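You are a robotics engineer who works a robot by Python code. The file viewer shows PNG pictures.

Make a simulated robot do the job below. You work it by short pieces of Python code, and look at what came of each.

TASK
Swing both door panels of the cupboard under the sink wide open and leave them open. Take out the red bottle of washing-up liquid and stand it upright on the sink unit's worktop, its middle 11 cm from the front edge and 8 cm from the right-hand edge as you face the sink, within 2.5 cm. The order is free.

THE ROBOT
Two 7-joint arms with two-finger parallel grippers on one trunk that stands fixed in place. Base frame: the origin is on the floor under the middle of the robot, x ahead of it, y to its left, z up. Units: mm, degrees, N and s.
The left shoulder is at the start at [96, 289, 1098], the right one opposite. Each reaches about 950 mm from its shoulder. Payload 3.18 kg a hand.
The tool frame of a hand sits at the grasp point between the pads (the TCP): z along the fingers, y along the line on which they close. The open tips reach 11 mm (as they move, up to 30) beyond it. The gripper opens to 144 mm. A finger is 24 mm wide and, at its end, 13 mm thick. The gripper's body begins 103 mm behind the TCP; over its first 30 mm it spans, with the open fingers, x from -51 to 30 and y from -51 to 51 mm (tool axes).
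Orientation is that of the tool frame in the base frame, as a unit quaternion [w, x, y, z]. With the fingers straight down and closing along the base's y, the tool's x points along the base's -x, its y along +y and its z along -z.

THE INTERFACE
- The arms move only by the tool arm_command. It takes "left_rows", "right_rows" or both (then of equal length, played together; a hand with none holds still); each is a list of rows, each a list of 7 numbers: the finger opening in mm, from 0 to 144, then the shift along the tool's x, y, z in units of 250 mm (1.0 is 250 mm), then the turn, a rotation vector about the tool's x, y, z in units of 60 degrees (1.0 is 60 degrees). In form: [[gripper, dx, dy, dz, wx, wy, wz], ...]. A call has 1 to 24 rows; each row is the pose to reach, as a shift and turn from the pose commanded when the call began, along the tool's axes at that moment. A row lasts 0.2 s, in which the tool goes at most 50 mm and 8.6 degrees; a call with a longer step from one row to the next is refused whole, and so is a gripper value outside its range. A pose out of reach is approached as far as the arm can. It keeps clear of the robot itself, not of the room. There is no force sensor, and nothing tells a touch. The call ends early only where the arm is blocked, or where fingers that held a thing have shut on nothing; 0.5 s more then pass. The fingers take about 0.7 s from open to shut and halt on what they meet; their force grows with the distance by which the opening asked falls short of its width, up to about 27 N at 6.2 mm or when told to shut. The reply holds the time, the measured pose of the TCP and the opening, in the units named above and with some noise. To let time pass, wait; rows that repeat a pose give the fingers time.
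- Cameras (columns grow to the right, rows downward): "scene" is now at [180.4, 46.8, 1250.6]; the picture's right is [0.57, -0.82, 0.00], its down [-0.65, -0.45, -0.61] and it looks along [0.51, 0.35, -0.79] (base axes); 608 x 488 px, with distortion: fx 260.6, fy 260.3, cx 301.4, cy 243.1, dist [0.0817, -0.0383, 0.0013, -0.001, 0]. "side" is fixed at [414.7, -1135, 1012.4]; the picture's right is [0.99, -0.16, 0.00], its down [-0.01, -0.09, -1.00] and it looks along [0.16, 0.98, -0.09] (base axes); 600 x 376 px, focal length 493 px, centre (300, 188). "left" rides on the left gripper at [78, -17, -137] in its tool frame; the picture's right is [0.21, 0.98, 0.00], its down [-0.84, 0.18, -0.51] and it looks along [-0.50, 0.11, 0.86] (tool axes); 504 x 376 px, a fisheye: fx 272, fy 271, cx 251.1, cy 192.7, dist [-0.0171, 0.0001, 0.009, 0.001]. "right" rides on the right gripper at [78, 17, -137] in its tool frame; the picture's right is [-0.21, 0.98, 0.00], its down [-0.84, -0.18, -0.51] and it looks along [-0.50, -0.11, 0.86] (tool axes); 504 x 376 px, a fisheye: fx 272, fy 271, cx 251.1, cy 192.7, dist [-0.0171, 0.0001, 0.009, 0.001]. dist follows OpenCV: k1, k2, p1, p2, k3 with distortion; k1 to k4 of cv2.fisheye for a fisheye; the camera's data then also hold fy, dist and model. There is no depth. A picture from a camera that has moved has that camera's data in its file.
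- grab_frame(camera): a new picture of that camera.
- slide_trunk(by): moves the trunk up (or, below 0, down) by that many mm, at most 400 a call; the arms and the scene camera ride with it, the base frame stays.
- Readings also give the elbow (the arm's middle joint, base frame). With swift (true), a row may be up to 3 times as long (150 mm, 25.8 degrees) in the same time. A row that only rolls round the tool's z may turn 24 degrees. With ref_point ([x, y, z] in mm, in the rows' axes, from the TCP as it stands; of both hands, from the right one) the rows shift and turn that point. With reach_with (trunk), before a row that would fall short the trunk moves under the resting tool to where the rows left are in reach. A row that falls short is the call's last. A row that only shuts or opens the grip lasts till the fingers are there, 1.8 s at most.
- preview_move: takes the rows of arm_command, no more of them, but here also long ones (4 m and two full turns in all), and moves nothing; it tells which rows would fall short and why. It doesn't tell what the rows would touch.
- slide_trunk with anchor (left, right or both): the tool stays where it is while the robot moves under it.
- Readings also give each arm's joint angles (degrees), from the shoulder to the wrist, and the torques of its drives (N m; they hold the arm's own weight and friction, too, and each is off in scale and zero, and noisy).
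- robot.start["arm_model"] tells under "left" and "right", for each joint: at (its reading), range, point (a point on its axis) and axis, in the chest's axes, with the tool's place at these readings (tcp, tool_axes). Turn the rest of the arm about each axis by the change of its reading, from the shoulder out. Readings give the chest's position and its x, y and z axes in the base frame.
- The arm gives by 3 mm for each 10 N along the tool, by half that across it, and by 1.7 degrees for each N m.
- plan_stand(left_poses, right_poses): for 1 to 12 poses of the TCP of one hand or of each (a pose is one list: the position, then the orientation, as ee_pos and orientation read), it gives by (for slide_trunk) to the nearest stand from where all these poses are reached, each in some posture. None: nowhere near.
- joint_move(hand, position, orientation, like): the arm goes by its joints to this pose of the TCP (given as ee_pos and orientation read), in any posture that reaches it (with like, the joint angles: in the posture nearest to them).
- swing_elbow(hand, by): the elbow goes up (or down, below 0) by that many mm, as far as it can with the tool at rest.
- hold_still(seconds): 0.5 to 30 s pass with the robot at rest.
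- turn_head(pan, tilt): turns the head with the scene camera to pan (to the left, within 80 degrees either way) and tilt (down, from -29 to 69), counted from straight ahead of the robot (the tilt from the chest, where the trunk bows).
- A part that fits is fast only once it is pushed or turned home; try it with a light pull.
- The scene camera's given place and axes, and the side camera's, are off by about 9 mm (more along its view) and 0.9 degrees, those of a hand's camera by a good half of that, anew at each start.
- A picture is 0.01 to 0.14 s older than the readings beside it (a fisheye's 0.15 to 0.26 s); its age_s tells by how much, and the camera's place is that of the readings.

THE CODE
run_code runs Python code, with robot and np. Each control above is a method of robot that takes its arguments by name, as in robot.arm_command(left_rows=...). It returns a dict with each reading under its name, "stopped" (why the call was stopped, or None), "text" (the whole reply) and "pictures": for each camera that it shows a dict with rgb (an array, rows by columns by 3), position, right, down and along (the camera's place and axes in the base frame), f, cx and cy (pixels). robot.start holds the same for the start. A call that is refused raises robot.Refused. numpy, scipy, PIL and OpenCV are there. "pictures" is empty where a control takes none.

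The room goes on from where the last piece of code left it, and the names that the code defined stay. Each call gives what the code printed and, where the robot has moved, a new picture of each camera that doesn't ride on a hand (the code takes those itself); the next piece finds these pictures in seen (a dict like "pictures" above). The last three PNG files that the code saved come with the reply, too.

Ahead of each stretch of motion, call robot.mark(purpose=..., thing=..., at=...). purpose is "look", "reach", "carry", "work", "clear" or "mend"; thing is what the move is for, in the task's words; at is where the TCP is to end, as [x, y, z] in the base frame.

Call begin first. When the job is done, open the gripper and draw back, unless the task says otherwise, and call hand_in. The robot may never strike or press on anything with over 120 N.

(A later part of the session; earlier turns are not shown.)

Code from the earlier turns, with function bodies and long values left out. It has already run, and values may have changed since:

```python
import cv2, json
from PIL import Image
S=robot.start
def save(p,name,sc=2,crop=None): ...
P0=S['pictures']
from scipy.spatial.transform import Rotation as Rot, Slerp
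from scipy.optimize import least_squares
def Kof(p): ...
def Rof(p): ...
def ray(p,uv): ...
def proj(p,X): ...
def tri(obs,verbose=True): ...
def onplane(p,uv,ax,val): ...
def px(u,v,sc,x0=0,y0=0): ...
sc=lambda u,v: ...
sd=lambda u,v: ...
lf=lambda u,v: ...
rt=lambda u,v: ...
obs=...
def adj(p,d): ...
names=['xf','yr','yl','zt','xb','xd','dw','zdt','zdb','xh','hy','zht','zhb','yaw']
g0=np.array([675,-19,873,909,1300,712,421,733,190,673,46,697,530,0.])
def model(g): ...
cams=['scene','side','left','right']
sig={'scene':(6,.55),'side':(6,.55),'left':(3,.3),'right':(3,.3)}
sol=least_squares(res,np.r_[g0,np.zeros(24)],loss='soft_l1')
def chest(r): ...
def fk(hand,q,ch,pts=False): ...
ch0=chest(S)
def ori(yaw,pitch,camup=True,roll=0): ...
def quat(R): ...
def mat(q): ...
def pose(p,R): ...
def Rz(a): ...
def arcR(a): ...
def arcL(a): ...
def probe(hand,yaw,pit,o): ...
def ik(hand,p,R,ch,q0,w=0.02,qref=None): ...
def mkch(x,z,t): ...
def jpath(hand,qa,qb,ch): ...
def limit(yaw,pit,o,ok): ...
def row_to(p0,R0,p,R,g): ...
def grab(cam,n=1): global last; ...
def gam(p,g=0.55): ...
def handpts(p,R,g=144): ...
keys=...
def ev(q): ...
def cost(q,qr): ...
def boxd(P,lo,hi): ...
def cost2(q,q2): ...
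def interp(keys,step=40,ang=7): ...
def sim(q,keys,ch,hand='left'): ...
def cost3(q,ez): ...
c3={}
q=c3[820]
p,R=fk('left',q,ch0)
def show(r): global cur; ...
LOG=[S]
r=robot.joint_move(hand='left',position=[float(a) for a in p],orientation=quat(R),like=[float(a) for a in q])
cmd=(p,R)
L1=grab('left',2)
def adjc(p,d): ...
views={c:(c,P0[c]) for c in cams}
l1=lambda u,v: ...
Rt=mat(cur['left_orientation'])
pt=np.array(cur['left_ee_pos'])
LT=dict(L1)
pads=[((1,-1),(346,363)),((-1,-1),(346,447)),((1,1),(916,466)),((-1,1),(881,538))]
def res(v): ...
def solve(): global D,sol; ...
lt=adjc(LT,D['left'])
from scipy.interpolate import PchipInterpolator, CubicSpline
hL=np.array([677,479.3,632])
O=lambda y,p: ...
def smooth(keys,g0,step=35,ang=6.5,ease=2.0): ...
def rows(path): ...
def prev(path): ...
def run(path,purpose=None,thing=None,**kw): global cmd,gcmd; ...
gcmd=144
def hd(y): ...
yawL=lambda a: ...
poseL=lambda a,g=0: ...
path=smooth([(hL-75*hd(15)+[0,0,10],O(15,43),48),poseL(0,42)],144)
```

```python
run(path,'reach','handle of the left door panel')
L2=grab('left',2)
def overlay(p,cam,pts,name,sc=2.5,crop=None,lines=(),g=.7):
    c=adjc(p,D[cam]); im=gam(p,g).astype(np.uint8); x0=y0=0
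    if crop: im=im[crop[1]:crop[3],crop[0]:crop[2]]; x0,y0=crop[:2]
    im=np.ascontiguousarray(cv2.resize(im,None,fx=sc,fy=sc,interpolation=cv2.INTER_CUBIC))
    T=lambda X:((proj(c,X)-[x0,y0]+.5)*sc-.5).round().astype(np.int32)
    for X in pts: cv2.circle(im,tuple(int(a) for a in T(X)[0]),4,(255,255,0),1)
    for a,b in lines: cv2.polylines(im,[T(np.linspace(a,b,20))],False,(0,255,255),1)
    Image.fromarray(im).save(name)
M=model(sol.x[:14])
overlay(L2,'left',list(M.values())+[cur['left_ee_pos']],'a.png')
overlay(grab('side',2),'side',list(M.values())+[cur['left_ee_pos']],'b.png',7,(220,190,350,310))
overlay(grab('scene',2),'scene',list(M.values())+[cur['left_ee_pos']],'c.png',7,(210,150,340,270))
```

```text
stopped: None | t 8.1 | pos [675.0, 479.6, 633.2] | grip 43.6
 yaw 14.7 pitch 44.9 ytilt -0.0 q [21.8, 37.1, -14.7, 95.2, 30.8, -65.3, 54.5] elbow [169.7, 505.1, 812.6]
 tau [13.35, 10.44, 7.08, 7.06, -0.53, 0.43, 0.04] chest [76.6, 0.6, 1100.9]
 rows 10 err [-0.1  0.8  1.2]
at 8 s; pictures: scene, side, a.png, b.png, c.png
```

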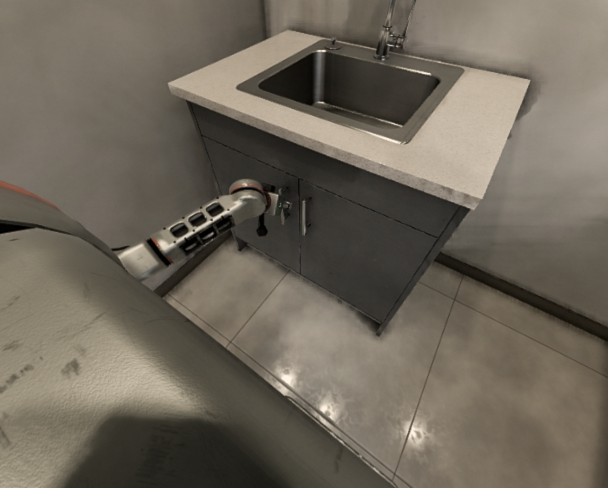

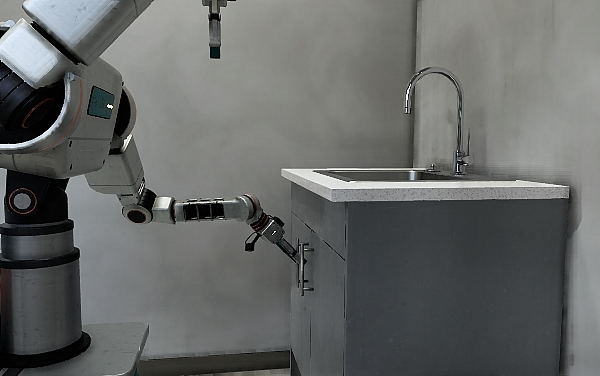

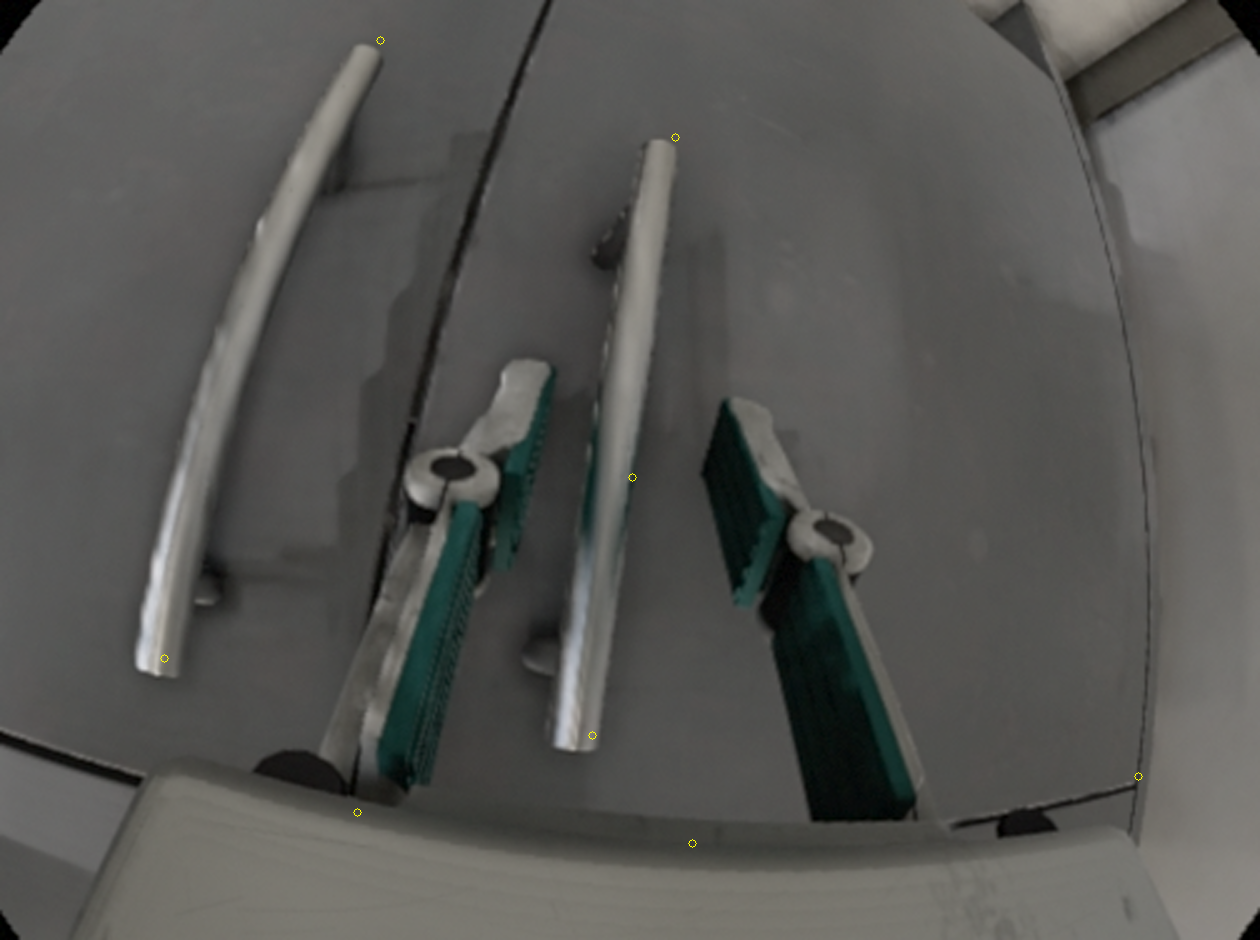

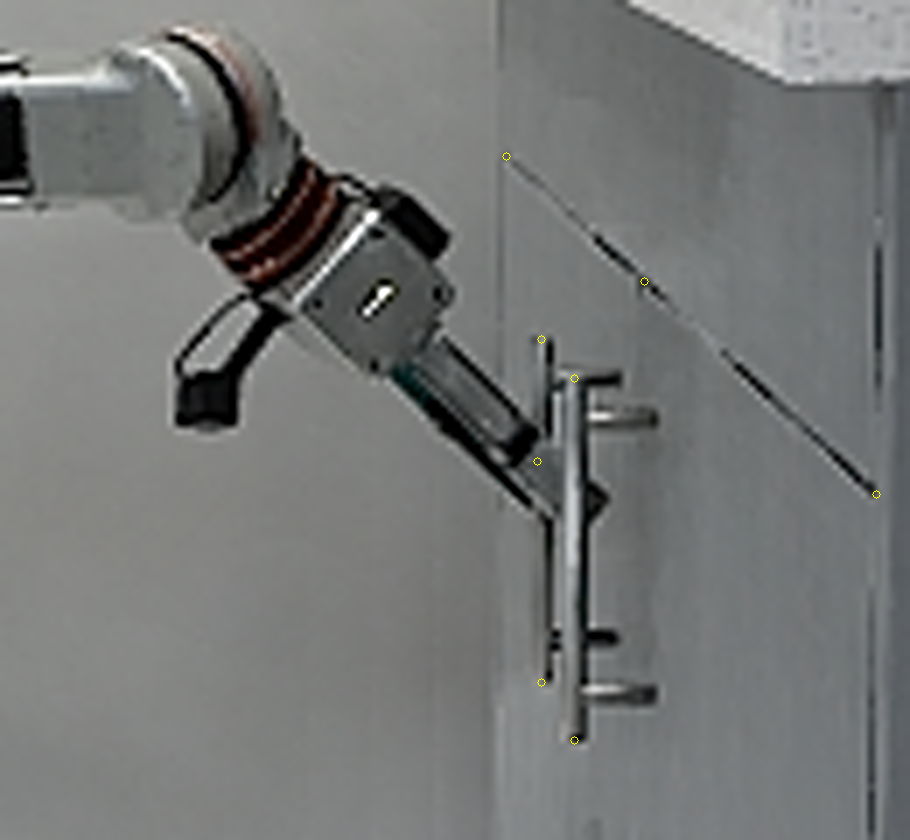

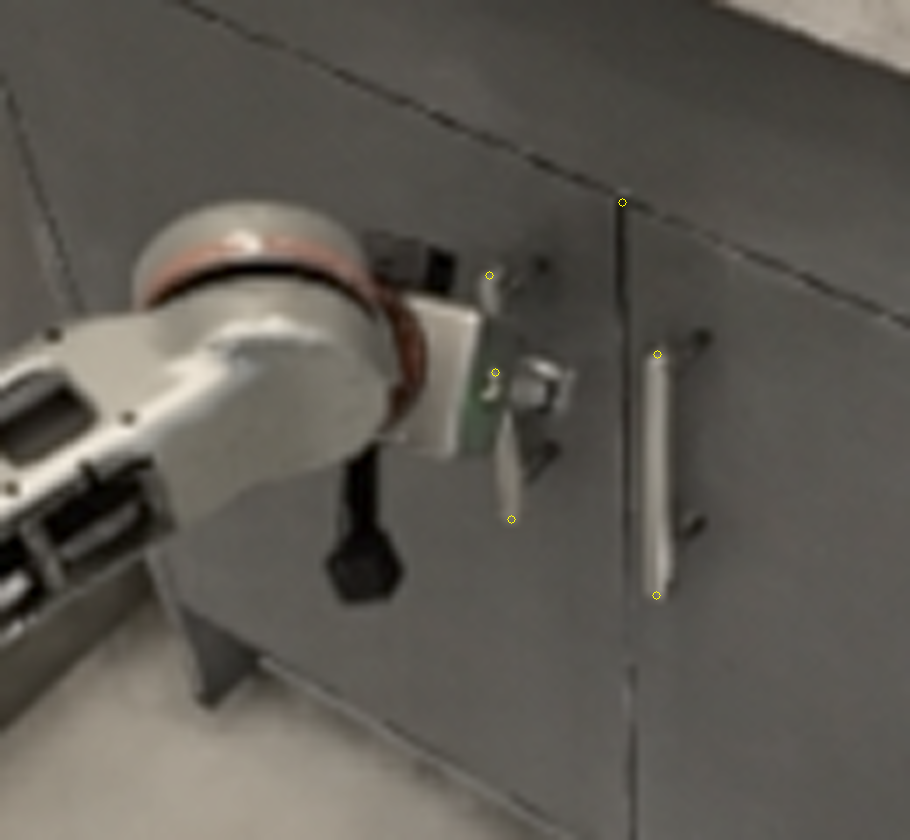

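```python
views['L2']=('left',L2); l2=lambda u,v:('L2',px(u,v,2.5))
obs['hLtop'].append(l2(575,738));obs['hLbot'].append(l2(660,147));obs['hRtop'].append(l2(158,667));obs['hRbot'].append(l2(368,52));obs['doorTL'].append(l2(1135,785))
solve()
lt=adjc(LT,D['left'])
for uv in [(556,372),(728,398),(453,468),(833,531)]: print(uv,onplane(lt,px(*uv,2.5),0,12))
c=adjc(L2,D['left'])
print([onplane(c,px(*uv,2.5),2,0) for uv in [(1068,80),(1180,3)]])
print([onplane(c,px(*uv,2.5),0,sol.x[9]) for uv in [(660,147),(620,400),(600,580),(575,738)]])
```

```text
[('xf', 680.3, 1.5), ('yr', -17.2, 1.6), ('yl', 879.6, 1.4), ('zt', 907.6, 1.4), ('xb', 1300.3, 3.3), ('xd', 720.6, 1.2), ('dw', 423.5, 1.6), ('zdt', 730.8, 1.2), ('zdb', 160.4, 5.5), ('xh', 680.8, 1.2), ('hy', 46.1, 0.4), ('zht', 694.3, 0.8), ('zhb', 527.4, 1.1), ('yaw', 0.1, 0.2)]
[[-1.72, -5.72, -0.25, -0.16, -0.02, 0.16], [1.84, -1.67, 0.35, 0.06, 0.41, -0.11], [-2.16, 0.5, 3.05, -0.08, 0.31, 0.71], [3.1, 1.2, 7.51, -0.5, -0.07, -0.44]] [11.7 72.6 10.8] 0.9586749681269283
topFR [681.2 -17.2 907.6]
topFL [679.5 879.5 907.6]
topBR [1301.2  -16.   907.6]
topBL [1299.5  880.7  907.6]
doorTR [721.4   7.7 730.8]
doorTL [719.8 854.7 730.8]
doorTM [720.6 431.2 730.8]
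doorBM [720.6 431.2 160.4]
doorBR [721.4   7.7 160.4]
hLtop [680.7 477.3 694.3]
hLbot [680.7 477.3 527.4]
hRtop [680.9 385.  694.3]
hRbot [680.9 385.  527.4]
(556, 372) [ 12.  -22.4  25.5]
(728, 398) [12.  23.2 29.9]
(453, 468) [ 12.  -36.8 -29.3]
(833, 531) [ 12.   36.6 -28.9]
[array([760.9, 992.9,   0. ]), array([583.3, 988.6,   0. ])]
[array([680.8, 476.2, 528.6]), array([680.8, 476.1, 612.9]), array([680.8, 477.8, 656.7]), array([680.8, 477.3, 693.3])]
at 8 s; pictures: none, as the robot has not moved
```

```python
HR=np.array([723,10,0.]);HL=np.array([722,852.5,0.])
hR=np.array([680.9,385,632]);hL=np.array([680.7,476.8,632])
run([poseL(0,24),poseL(0,0)],'reach','handle of the left door panel')
def ease(a0,a1,n,e=2.):
    v=np.minimum(1,np.minimum(np.arange(1,n+1),np.arange(n,0,-1))/(e+1)); return a0+(a1-a0)*np.cumsum(v)/v.sum()
if 6<cur['left_gripper_width']<16:
    run([poseL(a) for a in ease(0,42,12)],'work','left door panel')
L3=grab('left',2)
overlay(L3,'left',[cur['left_ee_pos']],'a.png')
```

```text
stopped: None | t 8.9 | pos [677.1, 475.7, 631.3] | grip 11.2
 yaw 14.6 pitch 45.0 ytilt -0.1 q [22.5, 36.5, -15.1, 94.5, 30.6, -65.4, 54.4] elbow [175.3, 498.9, 805.6]
 tau [13.58, 12.2, 8.75, 6.91, -1.31, 0.33, -0.07] chest [76.7, 0.5, 1100.9]
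 rows 2 err [-1.7 -0.6 -0.7]
stopped: None | t 11.8 | pos [435.6, 598.2, 631.2] | grip 11.7
 yaw 3.6 pitch 45.2 ytilt -0.4 q [-44.6, 60.8, 21.3, 111.5, 34.5, -23.2, 43.8] elbow [-30.0, 612.6, 981.2]
 tau [3.43, 11.21, 13.41, 2.1, -0.87, 0.51, -0.03] chest [76.4, 0.4, 1103.2]
 rows 12 err [-2.3 -2.6 -0.8]
at 12 s; pictures: scene, side, a.png
```

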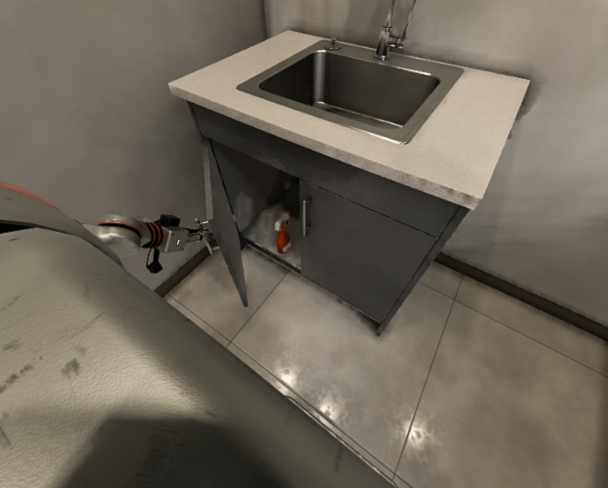

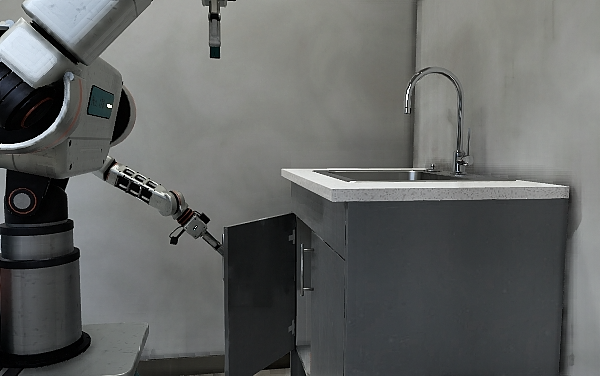

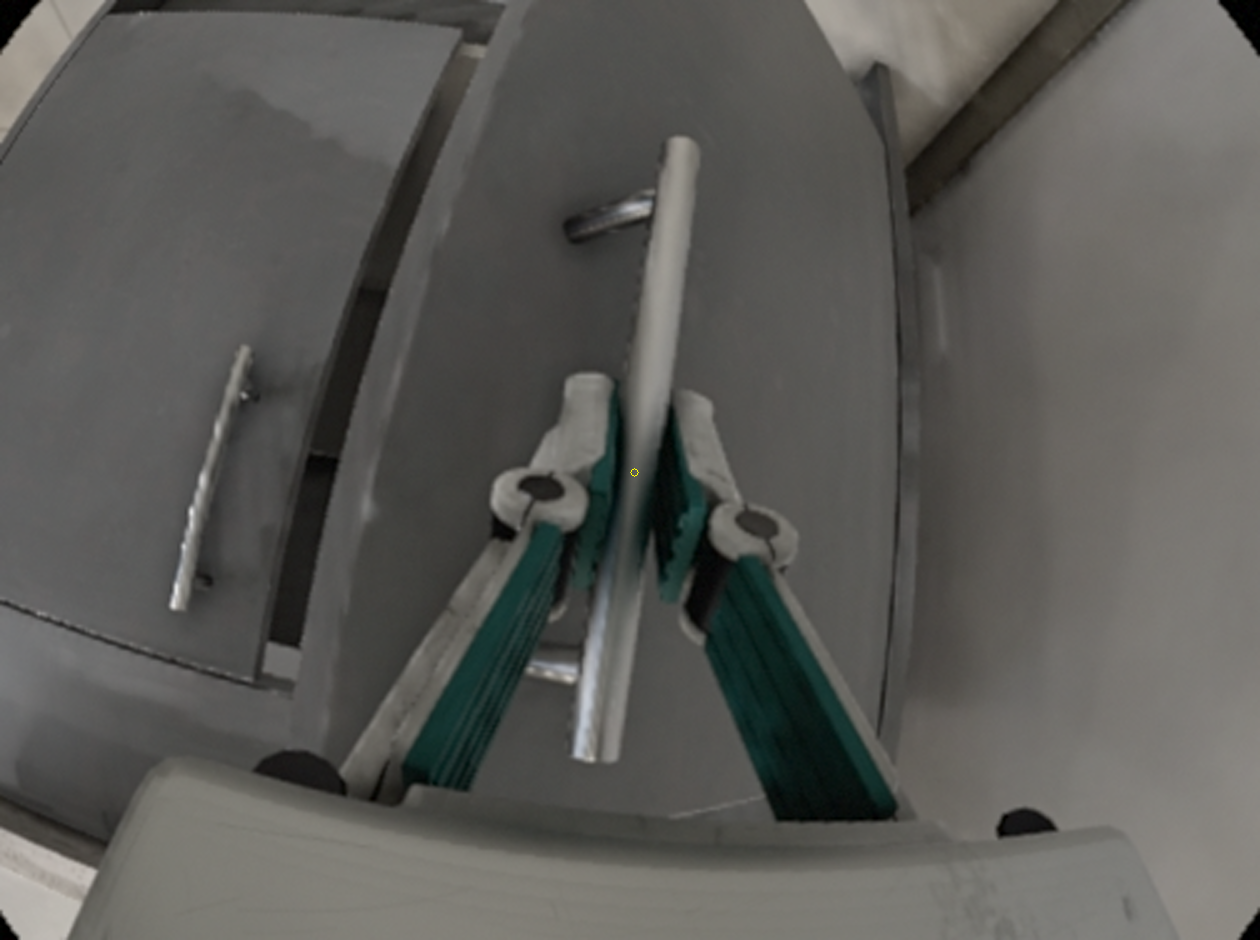

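```python
SC3=grab('scene',2)
HL=np.array([719,854.5,0.]); HR=np.array([720,7.5,0.])
path=[poseL(a) for a in ease(42,89.5,15,2.5)]
t=robot.preview_move(left_rows=rows(path))['text'];print(t)
if 'every row' in t: run(path,'work','left door panel')
L4=grab('left',2)
overlay(L4,'left',[cur['left_ee_pos']],'a.png')
SC4=grab('scene',3)
overlay(SC4,'scene',[],'b.png',8,(190,130,320,290))
```

```text
every row is in reach
stopped: None | t 16.9 | pos [337.7, 889.9, 631.4] | grip 11.0
 yaw -8.0 pitch 45.0 ytilt -0.1 q [-1.6, 58.2, 37.8, 30.0, 128.0, -82.5, -69.8] elbow [77.1, 606.1, 923.9]
 tau [3.4, 26.19, 5.28, 5.44, 1.47, 0.66, -0.07] chest [76.4, 0.8, 1103.5]
 rows 15 err [-1.3  0.1 -0.6]
at 17 s; pictures: scene, side, a.png, b.png
```

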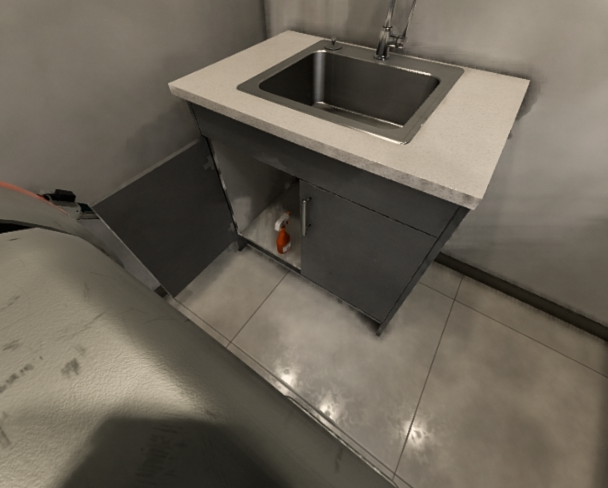

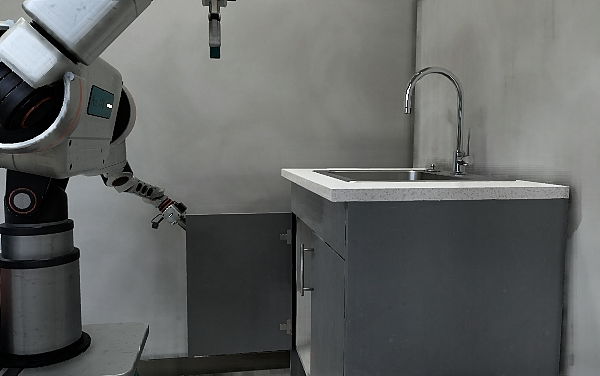

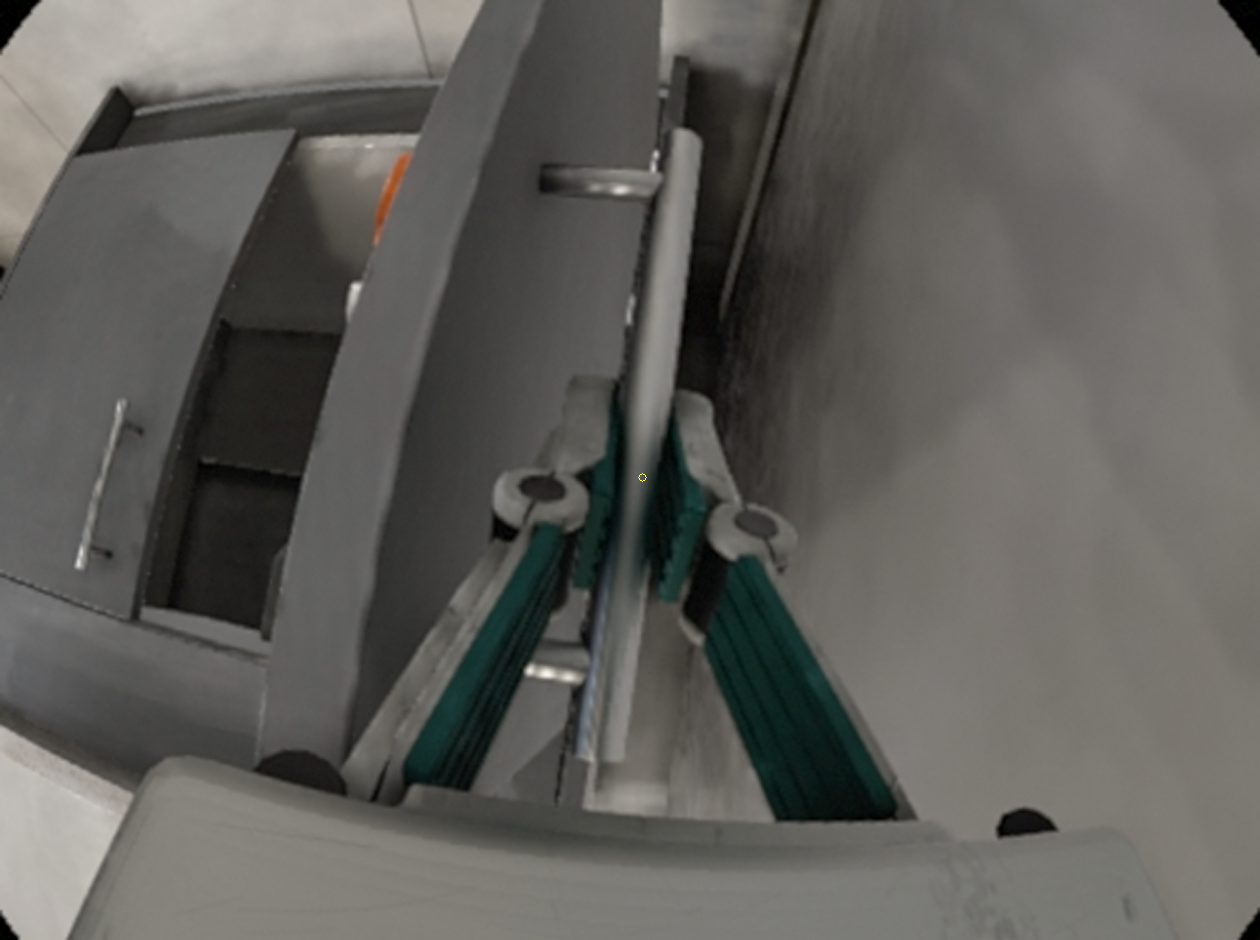

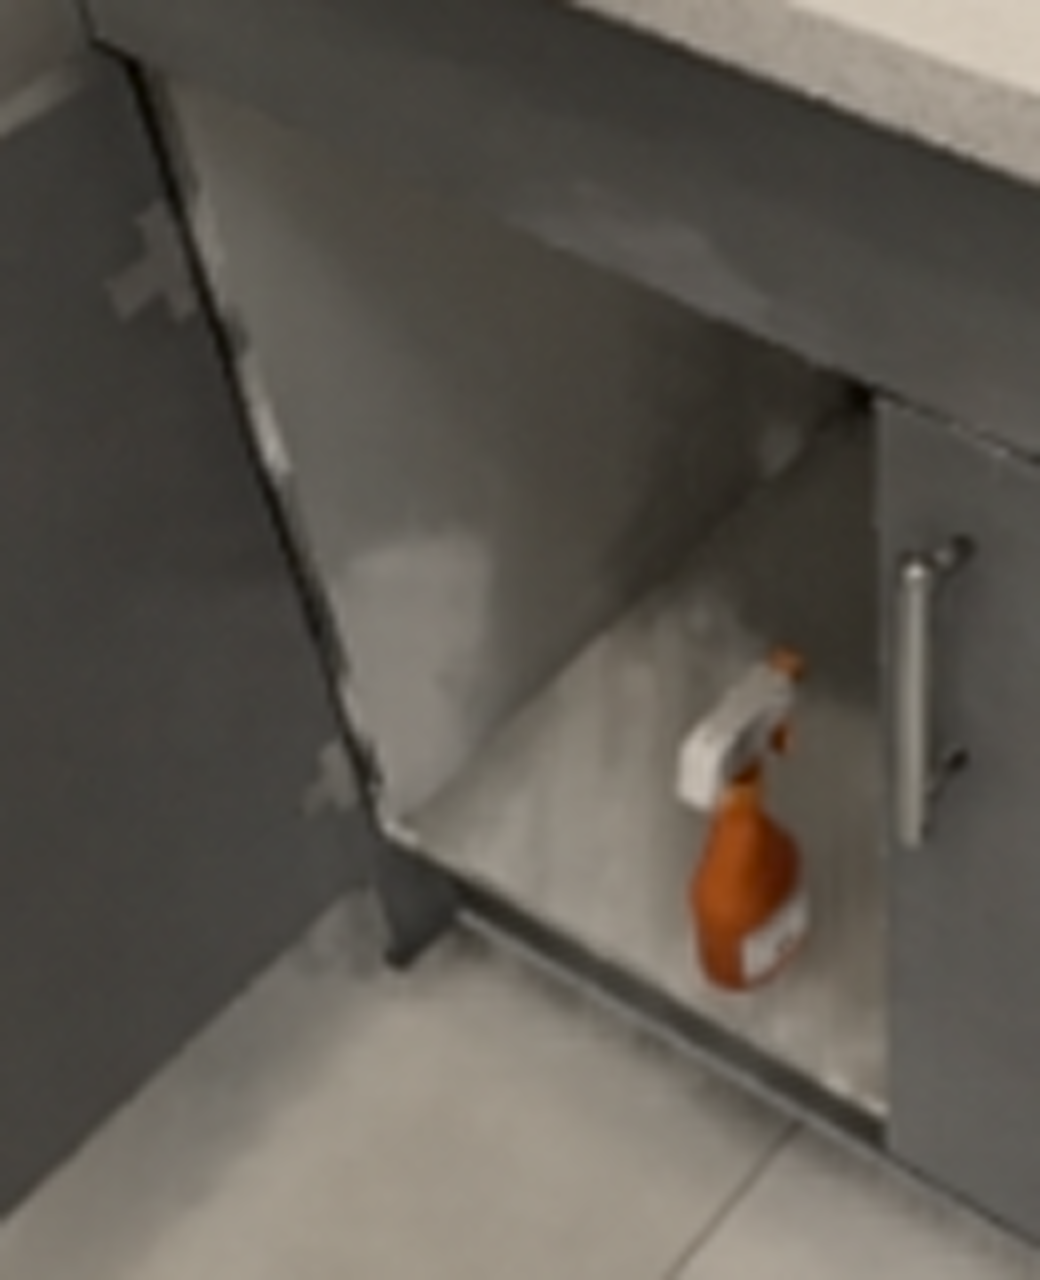

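```python
def way(y0,pit,zg):
    pg=np.array([hR[0],hR[1],zg])-2*hd(y0)
    return [(cmd[0]-50*cmd[1][:,2],cmd[1],27),(np.array([243,897,728.]),O(-7,46),27),(np.array([243,835,768.]),O(-4,48),28),(np.array([350,660,755.]),O(-3,50),36),(np.array([500,470,695.]),O(y0,pit),42),(pg-65*hd(y0)+[0,0,10],O(y0,pit),42),(pg,O(y0,pit),42)]
def mkR(y0,y1,pit,zg):
    def f(a,g=0):
        y=y0+(y1-y0)*a/90; p=arcR(a); p[2]=zg
        return (p-2*hd(y),O(y,pit),g)
    return f
for pit,y1 in ((50,10),(55,12),(55,18),(60,15)):
    f=mkR(-10,y1,pit,638); e=f(90)
    out=[(e[0]-60*e[1][:,2],O(y1,pit+7),27),(np.array([305,-38,775.]),O(y1-10,76),27),(np.array([330,70,785.]),O(0,70),27),(np.array([450,250,750.]),O(0,50),27)]
    print(pit,y1); prev(way(-10,pit,638)+[f(a) for a in range(10,91,10)]+out)
```

```text
50 10
left hand would fall short: row 17, 18, 19, 20 (row 17: the arm would meet the robot's body; short by 10.0 mm and 1.0 degrees; the last pose is in reach with the trunk moved by 50.0 mm; with reach_with the robot looks for a place from which the rows are in reach)
55 12
left hand would fall short: row 17, 18, 19, 20 (row 17: the arm would meet the robot's body; short by 30.0 mm and 4.0 degrees; the last pose is in reach with the trunk moved by 50.0 mm; with reach_with the robot looks for a place from which the rows are in reach)
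55 18
left hand would fall short: row 17, 18, 19, 20 (row 17: the arm would meet the robot's body; short by 60.0 mm and 8.0 degrees; the last pose is in reach with the trunk moved by 50.0 mm; with reach_with the robot looks for a place from which the rows are in reach)
60 15
left hand would fall short: row 17, 18, 19, 20 (row 17: the arm would meet the robot's body; short by 40.0 mm and 5.0 degrees; the last pose is in reach with the trunk moved by 50.0 mm; with reach_with the robot looks for a place from which the rows are in reach)
at 17 s; pictures: scene, side
```

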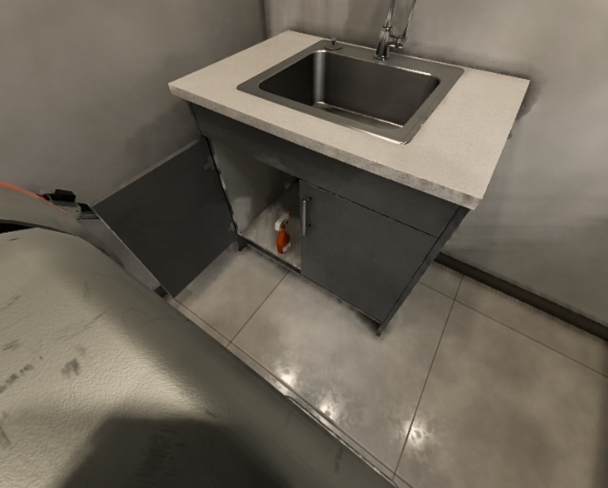

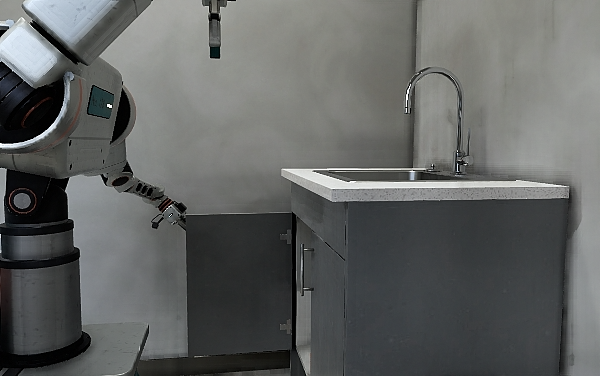

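```python
poseR=mkR(-10,-25,45,632)
def pushR(a,gap=0,r=385,z=708):
    y=-65+(a-42)*20/48; R=O(y,45); n=hd(a); t=hd(a+90)
    h=max(-n@(R@np.array([sx*12,sy*13,29.5])) for sx in(-1,1) for sy in(-1,1))
    return (HR+r*t+(18+h+gap)*n+[0,0,z],R,0)
around=[(np.array([392,280,668.]),O(-22,45),30),(np.array([385,365,700.]),O(-45,45),12),(np.array([440,385,708.]),O(-60,45),0),pushR(42,14)]
W=way(-10,45,632)
W=[(p,O(np.degrees(np.arctan2(R[1,2],R[0,2])),45),g) for p,R,g in W]
t=robot.preview_move(left_rows=rows(W+[poseR(a) for a in (10,20,30,42)]+around+[pushR(a) for a in (50,60,70,80,90)]+[(np.array([480,280,700.]),O(-10,45),80)]))['text'];print(t)
print(poseR(42)[0],pushR(42,14)[0],pushR(90)[0])
path=[(cmd[0],cmd[1],25)]+smooth(W,25,step=42)
def fingerpts(p,R,g):
    L=[[sx*12,sy*(g/2+w),z] for sx in(-1,1) for sy in(-1,1) for w,z in((13,30),(0,30),(13,10),(13,-10),(23,-30))]+[[sx*13,sy*(g/4+32),-70] for sx in(-1,1) for sy in(-1,1)]+[[x,y,z] for x in(-30,0,30) for y in(-51,-25,0,25,51) for z in(-105,-135,-165)]+[[-51,0,-110],[100,-17,-135],[80,-17,-125]]
    return p+np.array(L)@R.T
def doord(X,H,a,side):
    if side=='L': Y=(X-H)@Rz(-a); return boxd(Y,[0,-423,160],[19,0,731])
    Y=(X-H)@Rz(a); return boxd(Y,[0,0,160],[19,423,731])
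print(len(path),[round(doord(fingerpts(*k),HL,89.5,'L').min()) for k in path])
```

```text
left hand would fall short: row 19, 20, 21 (row 19: joint 1, 4 at its end (1 is at the shoulder); short by 66.0 mm and 4.0 degrees; another posture of the arm reaches the last pose; with reach_with the robot looks for a place from which the rows are in reach)
[436.4 262.5 632. ] [501.8 329.1 708. ] [335.   55.4 708. ]
25 [5, 7, 9, 15, 25, 27, 33, 29, 37, 65, 93, 120, 150, 177, 203, 228, 254, 278, 301, 322, 342, 358, 369, 373, 375]
at 17 s; pictures: scene, side
```

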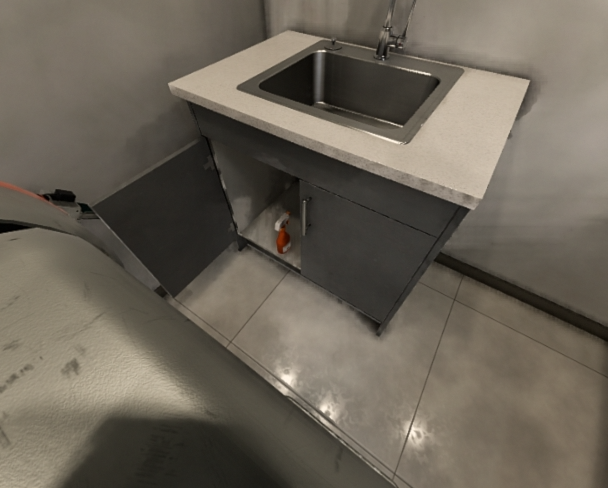

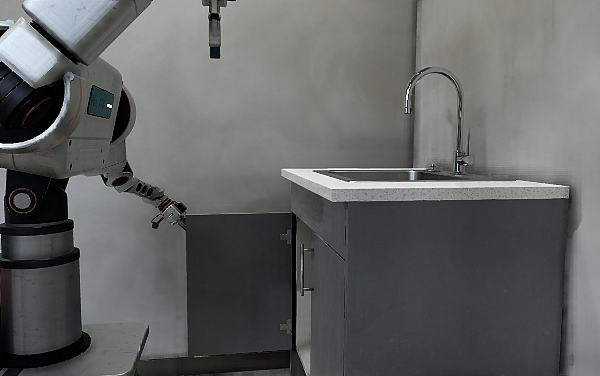

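```python
run([(cmd[0],cmd[1],25)],'clear','handle of the left door panel')
path=smooth(W,25,step=43); print(len(path))
run(path,'reach','handle of the right door panel')
L5=grab('left',2)
M=model(sol.x[:14])
overlay(L5,'left',list(M.values())+[cur['left_ee_pos']],'a.png')
```

```text
stopped: None | t 17.7 | pos [337.9, 890.0, 631.6] | grip 24.2
 yaw -8.0 pitch 45.0 ytilt -0.1 q [-1.5, 58.2, 37.8, 29.9, 128.0, -82.5, -69.8] elbow [77.1, 606.1, 923.9]
 tau [1.47, 25.17, 5.05, 4.79, 0.83, 0.34, 0.0] chest [76.5, 0.7, 1103.5]
 rows 1 err [-1.1  0.2 -0.4]
23
stopped: None | t 22.9 | pos [678.4, 385.9, 631.8] | grip 41.2
 yaw -9.9 pitch 45.3 ytilt 0.1 q [20.9, 30.3, -9.7, 96.1, 46.8, -62.7, 19.0] elbow [171.1, 468.4, 789.0]
 tau [13.05, 8.49, 6.57, 7.95, -0.13, 0.91, -0.08] chest [75.9, -1.1, 1100.6]
 rows 23 err [-0.5  0.6 -0.2]
at 23 s; pictures: scene, side, a.png
```

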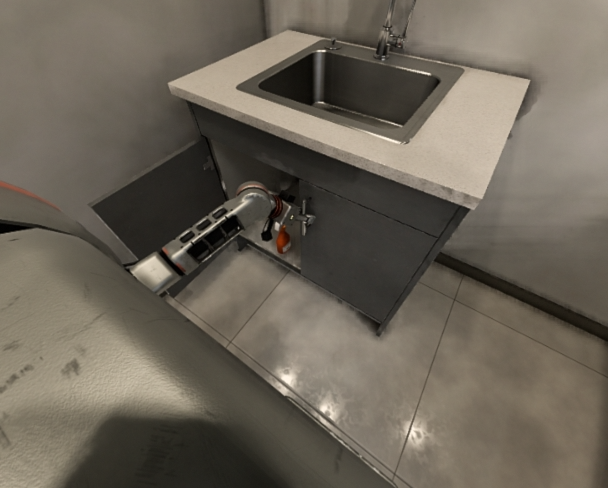

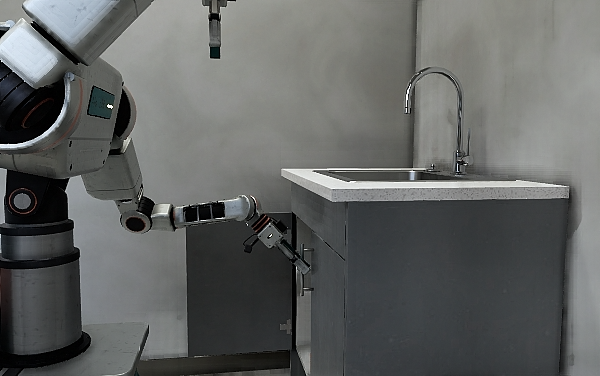

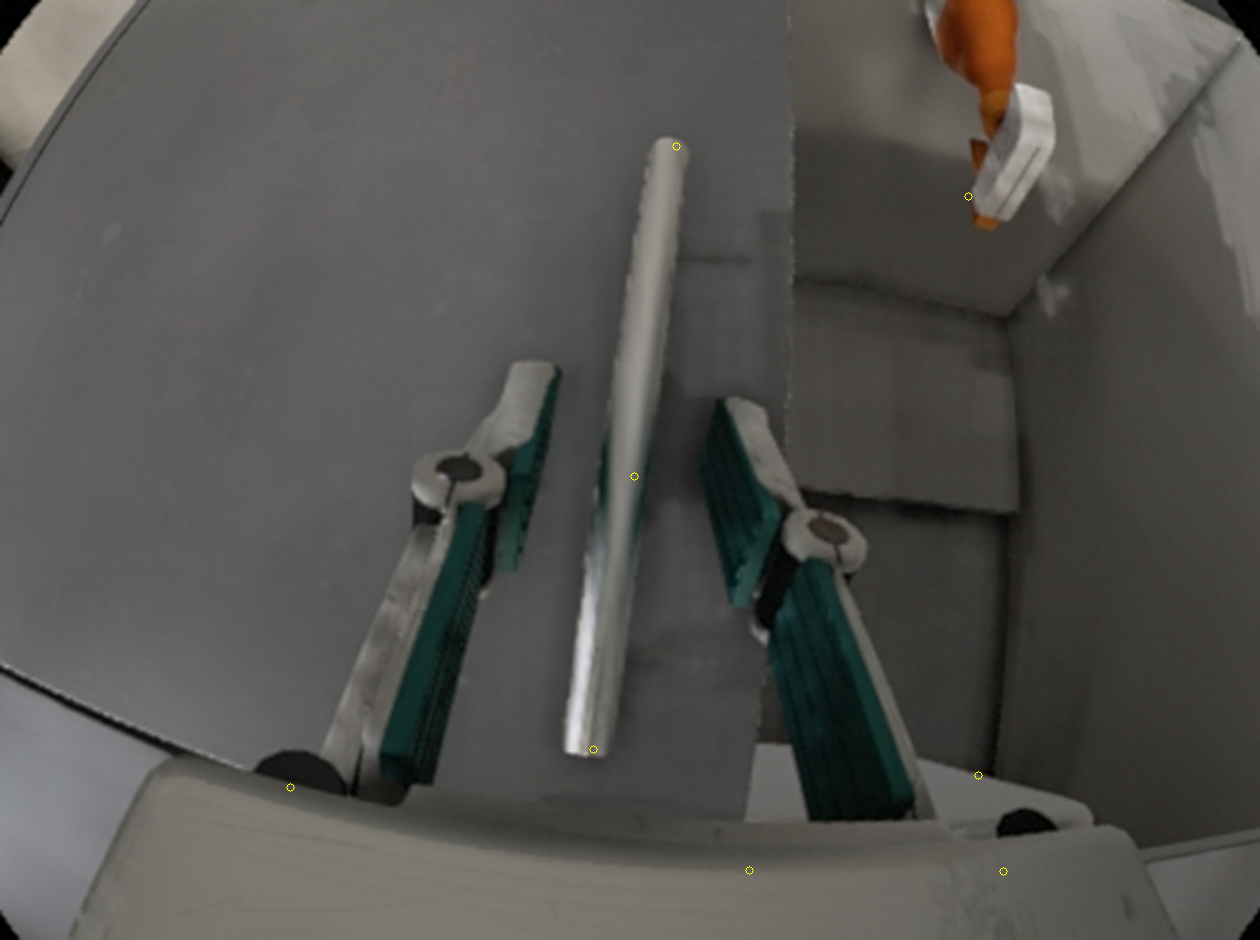

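```python
hR[1]=384.3
def mkpush(z,y0,y1,pit=45,r=392,a0=45):
    def f(a,gap=0):
        y=y0+(a-a0)*(y1-y0)/(90-a0); R=O(y,pit); n=hd(a); t=hd(a+90)
        h=max(-n@(R@np.array([sx*12,sy*13,29.5])) for sx in(-1,1) for sy in(-1,1))
        return (HR+r*t+(18+h+gap)*n+[0,0,z],R,0)
    return f
print(poseR(45)[0])
for z,y0,y1 in ((640,-62,-45),(620,-62,-45),(620,-62,-62),(600,-62,-30)):
    pushR=mkpush(z,y0,y1)
    around=[(np.array([368,274,638.]),O(-22,45),30),(np.array([372,345,635.]),O(-45,45),0),(np.array([425,355,z]),O(-58,45),0),pushR(45,14)]
    print(z,y0,y1); prev([poseR(a) for a in (9,18,27,36,45)]+around+[pushR(a) for a in range(50,91,5)]+[(np.array([480,280,z]),O(-10,45),80)])
    print([round(doord(fingerpts(p,R,15),HR,45,'R').min()) for p,R,k in interp([poseR(45)[:2]]+[k[:2] for k in around],20)])
    print([(round(doord(fingerpts(*pushR(a))[:20],HR,a,'R').min()),round(doord(fingerpts(*pushR(a))[20:],HR,a,'R').min())) for a in range(45,91,9)])
```

```text
[424.  246.9 632. ]
640 -62 -45
every row is in reach
[14, 19, 25, 30, 19, 15, 22, 32, 21, 13, 6, -5, -1, 2, 6]
[(-1, 17), (-1, 20), (-1, 25), (-1, 30), (-1, 35), (-1, 40)]
620 -62 -45
every row is in reach
[14, 19, 25, 30, 19, 15, 22, 32, 21, 13, 6, -5, -1, 2, 6]
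[(-1, 17), (-1, 20), (-1, 25), (-1, 30), (-1, 35), (-1, 40)]
620 -62 -62
every row is in reach
[14, 19, 25, 30, 19, 15, 22, 32, 21, 13, 6, -5, -1, 2, 6]
[(-1, 17), (-1, 23), (-1, 31), (-1, 39), (-1, 47), (-1, 54)]
600 -62 -30
every row is in reach
[14, 19, 25, 30, 19, 15, 22, 32, 24, 16, 11, 6, -5, -1, 2, 6]
[(-1, 17), (-1, 18), (-1, 20), (-1, 22), (-1, 24), (-1, 26)]
at 23 s; pictures: scene, side
```

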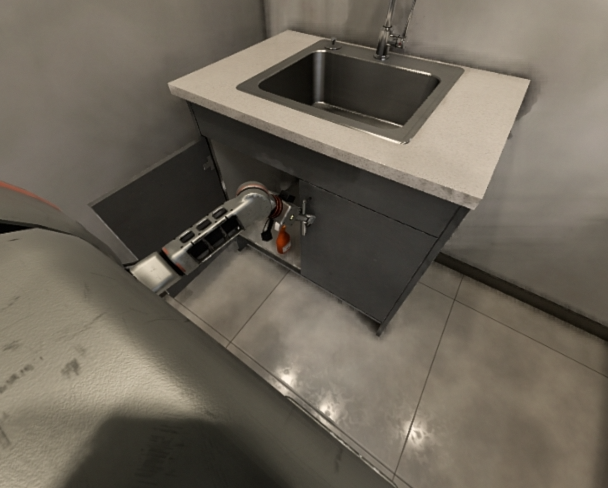

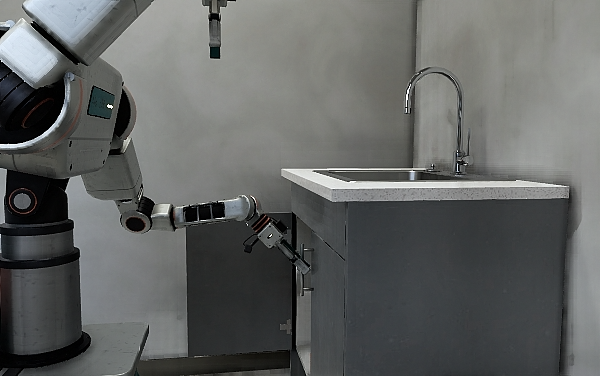

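```python
run([poseR(0,0)],'reach','handle of the right door panel')
if 6<cur['left_gripper_width']<16:
    run([poseR(a) for a in ease(0,45,13)],'work','right door panel')
L6=grab('left',2)
overlay(L6,'left',[cur['left_ee_pos']],'a.png')
```

```text
stopped: None | t 23.7 | pos [677.8, 383.0, 631.9] | grip 11.4
 yaw -10.3 pitch 45.1 ytilt -0.2 q [20.9, 30.2, -9.8, 96.1, 47.0, -62.6, 18.8] elbow [170.2, 466.2, 789.9]
 tau [13.12, 10.61, 7.89, 7.28, -1.04, 0.39, -0.02] chest [75.9, -1.2, 1100.6]
 rows 1 err [-1.1 -1.6 -0.1]
stopped: None | t 27.0 | pos [424.6, 246.9, 630.9] | grip 11.4
 yaw -16.8 pitch 45.2 ytilt 0.3 q [-19.5, 22.9, -10.3, 134.7, 24.5, -62.2, 24.3] elbow [-58.0, 428.9, 795.8]
 tau [1.88, 3.57, 1.64, 11.14, 0.39, 1.63, -0.01] chest [75.6, -0.9, 1101.1]
 rows 13 err [ 0.6  0.  -1.1]
at 27 s; pictures: scene, side, a.png
```

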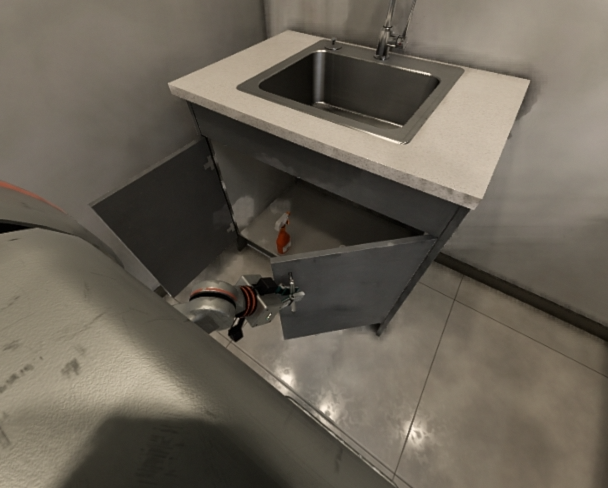

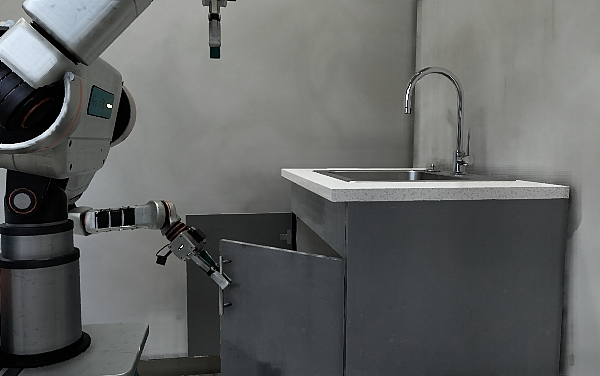

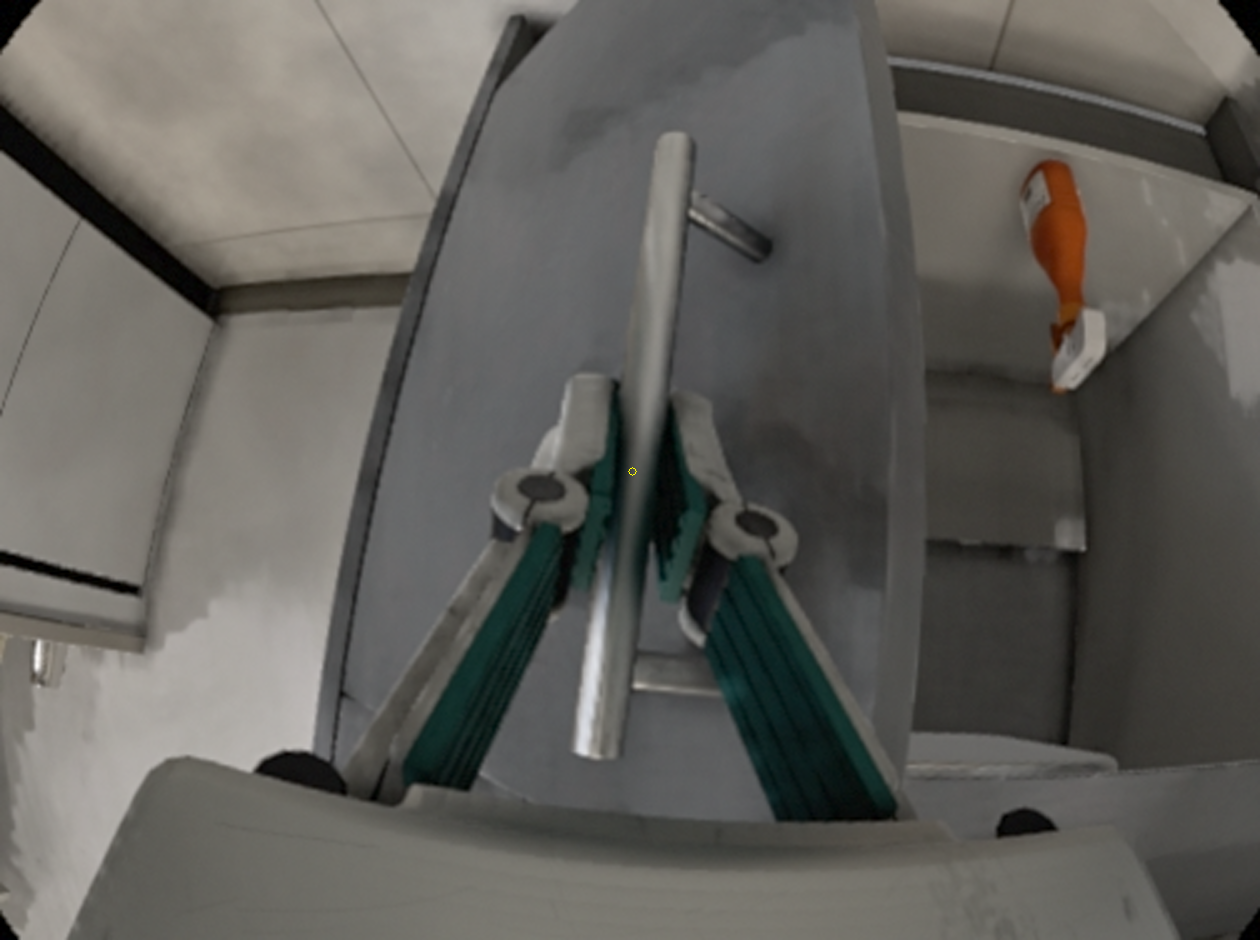

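```python
SC6=grab('scene',3)
def doorlines(H,a,side):
    R=Rz(-a if side=='L' else a); s=-1 if side=='L' else 1
    f=lambda x,y,z:H+R@np.array([x,s*y,z])
    return [(f(0,0,729),f(0,422,729)),(f(18,0,729),f(18,422,729)),(f(18,422,729),f(18,422,160))]
overlay(SC6,'scene',[],'a.png',3.2,(70,120,460,350),lines=doorlines(HR,45,'R')+doorlines(HL,89.5,'L'))
pushR=mkpush(632,-64,-45)
around=[(np.array([372,264,636.]),O(-19,45),27),(np.array([362,325,635.]),O(-36,45),20),(np.array([410,372,632.]),O(-52,45),0),(np.array([468,350,632.]),O(-61,45),0),pushR(45,14)]
path1=smooth(around,27,step=32)
print(len(path1),[round(doord(fingerpts(p,R,g+6),HR,45,'R').min()) for p,R,g in path1])
path2=[pushR(a) for a in ease(43,90,17,3)]
prev(path1+path2[2::2])
```

```text
12 [6, 18, 23, 17, 24, 32, 34, 27, 14, 21, 15, 10]
every row is in reach
at 27 s; pictures: scene, side, a.png
```

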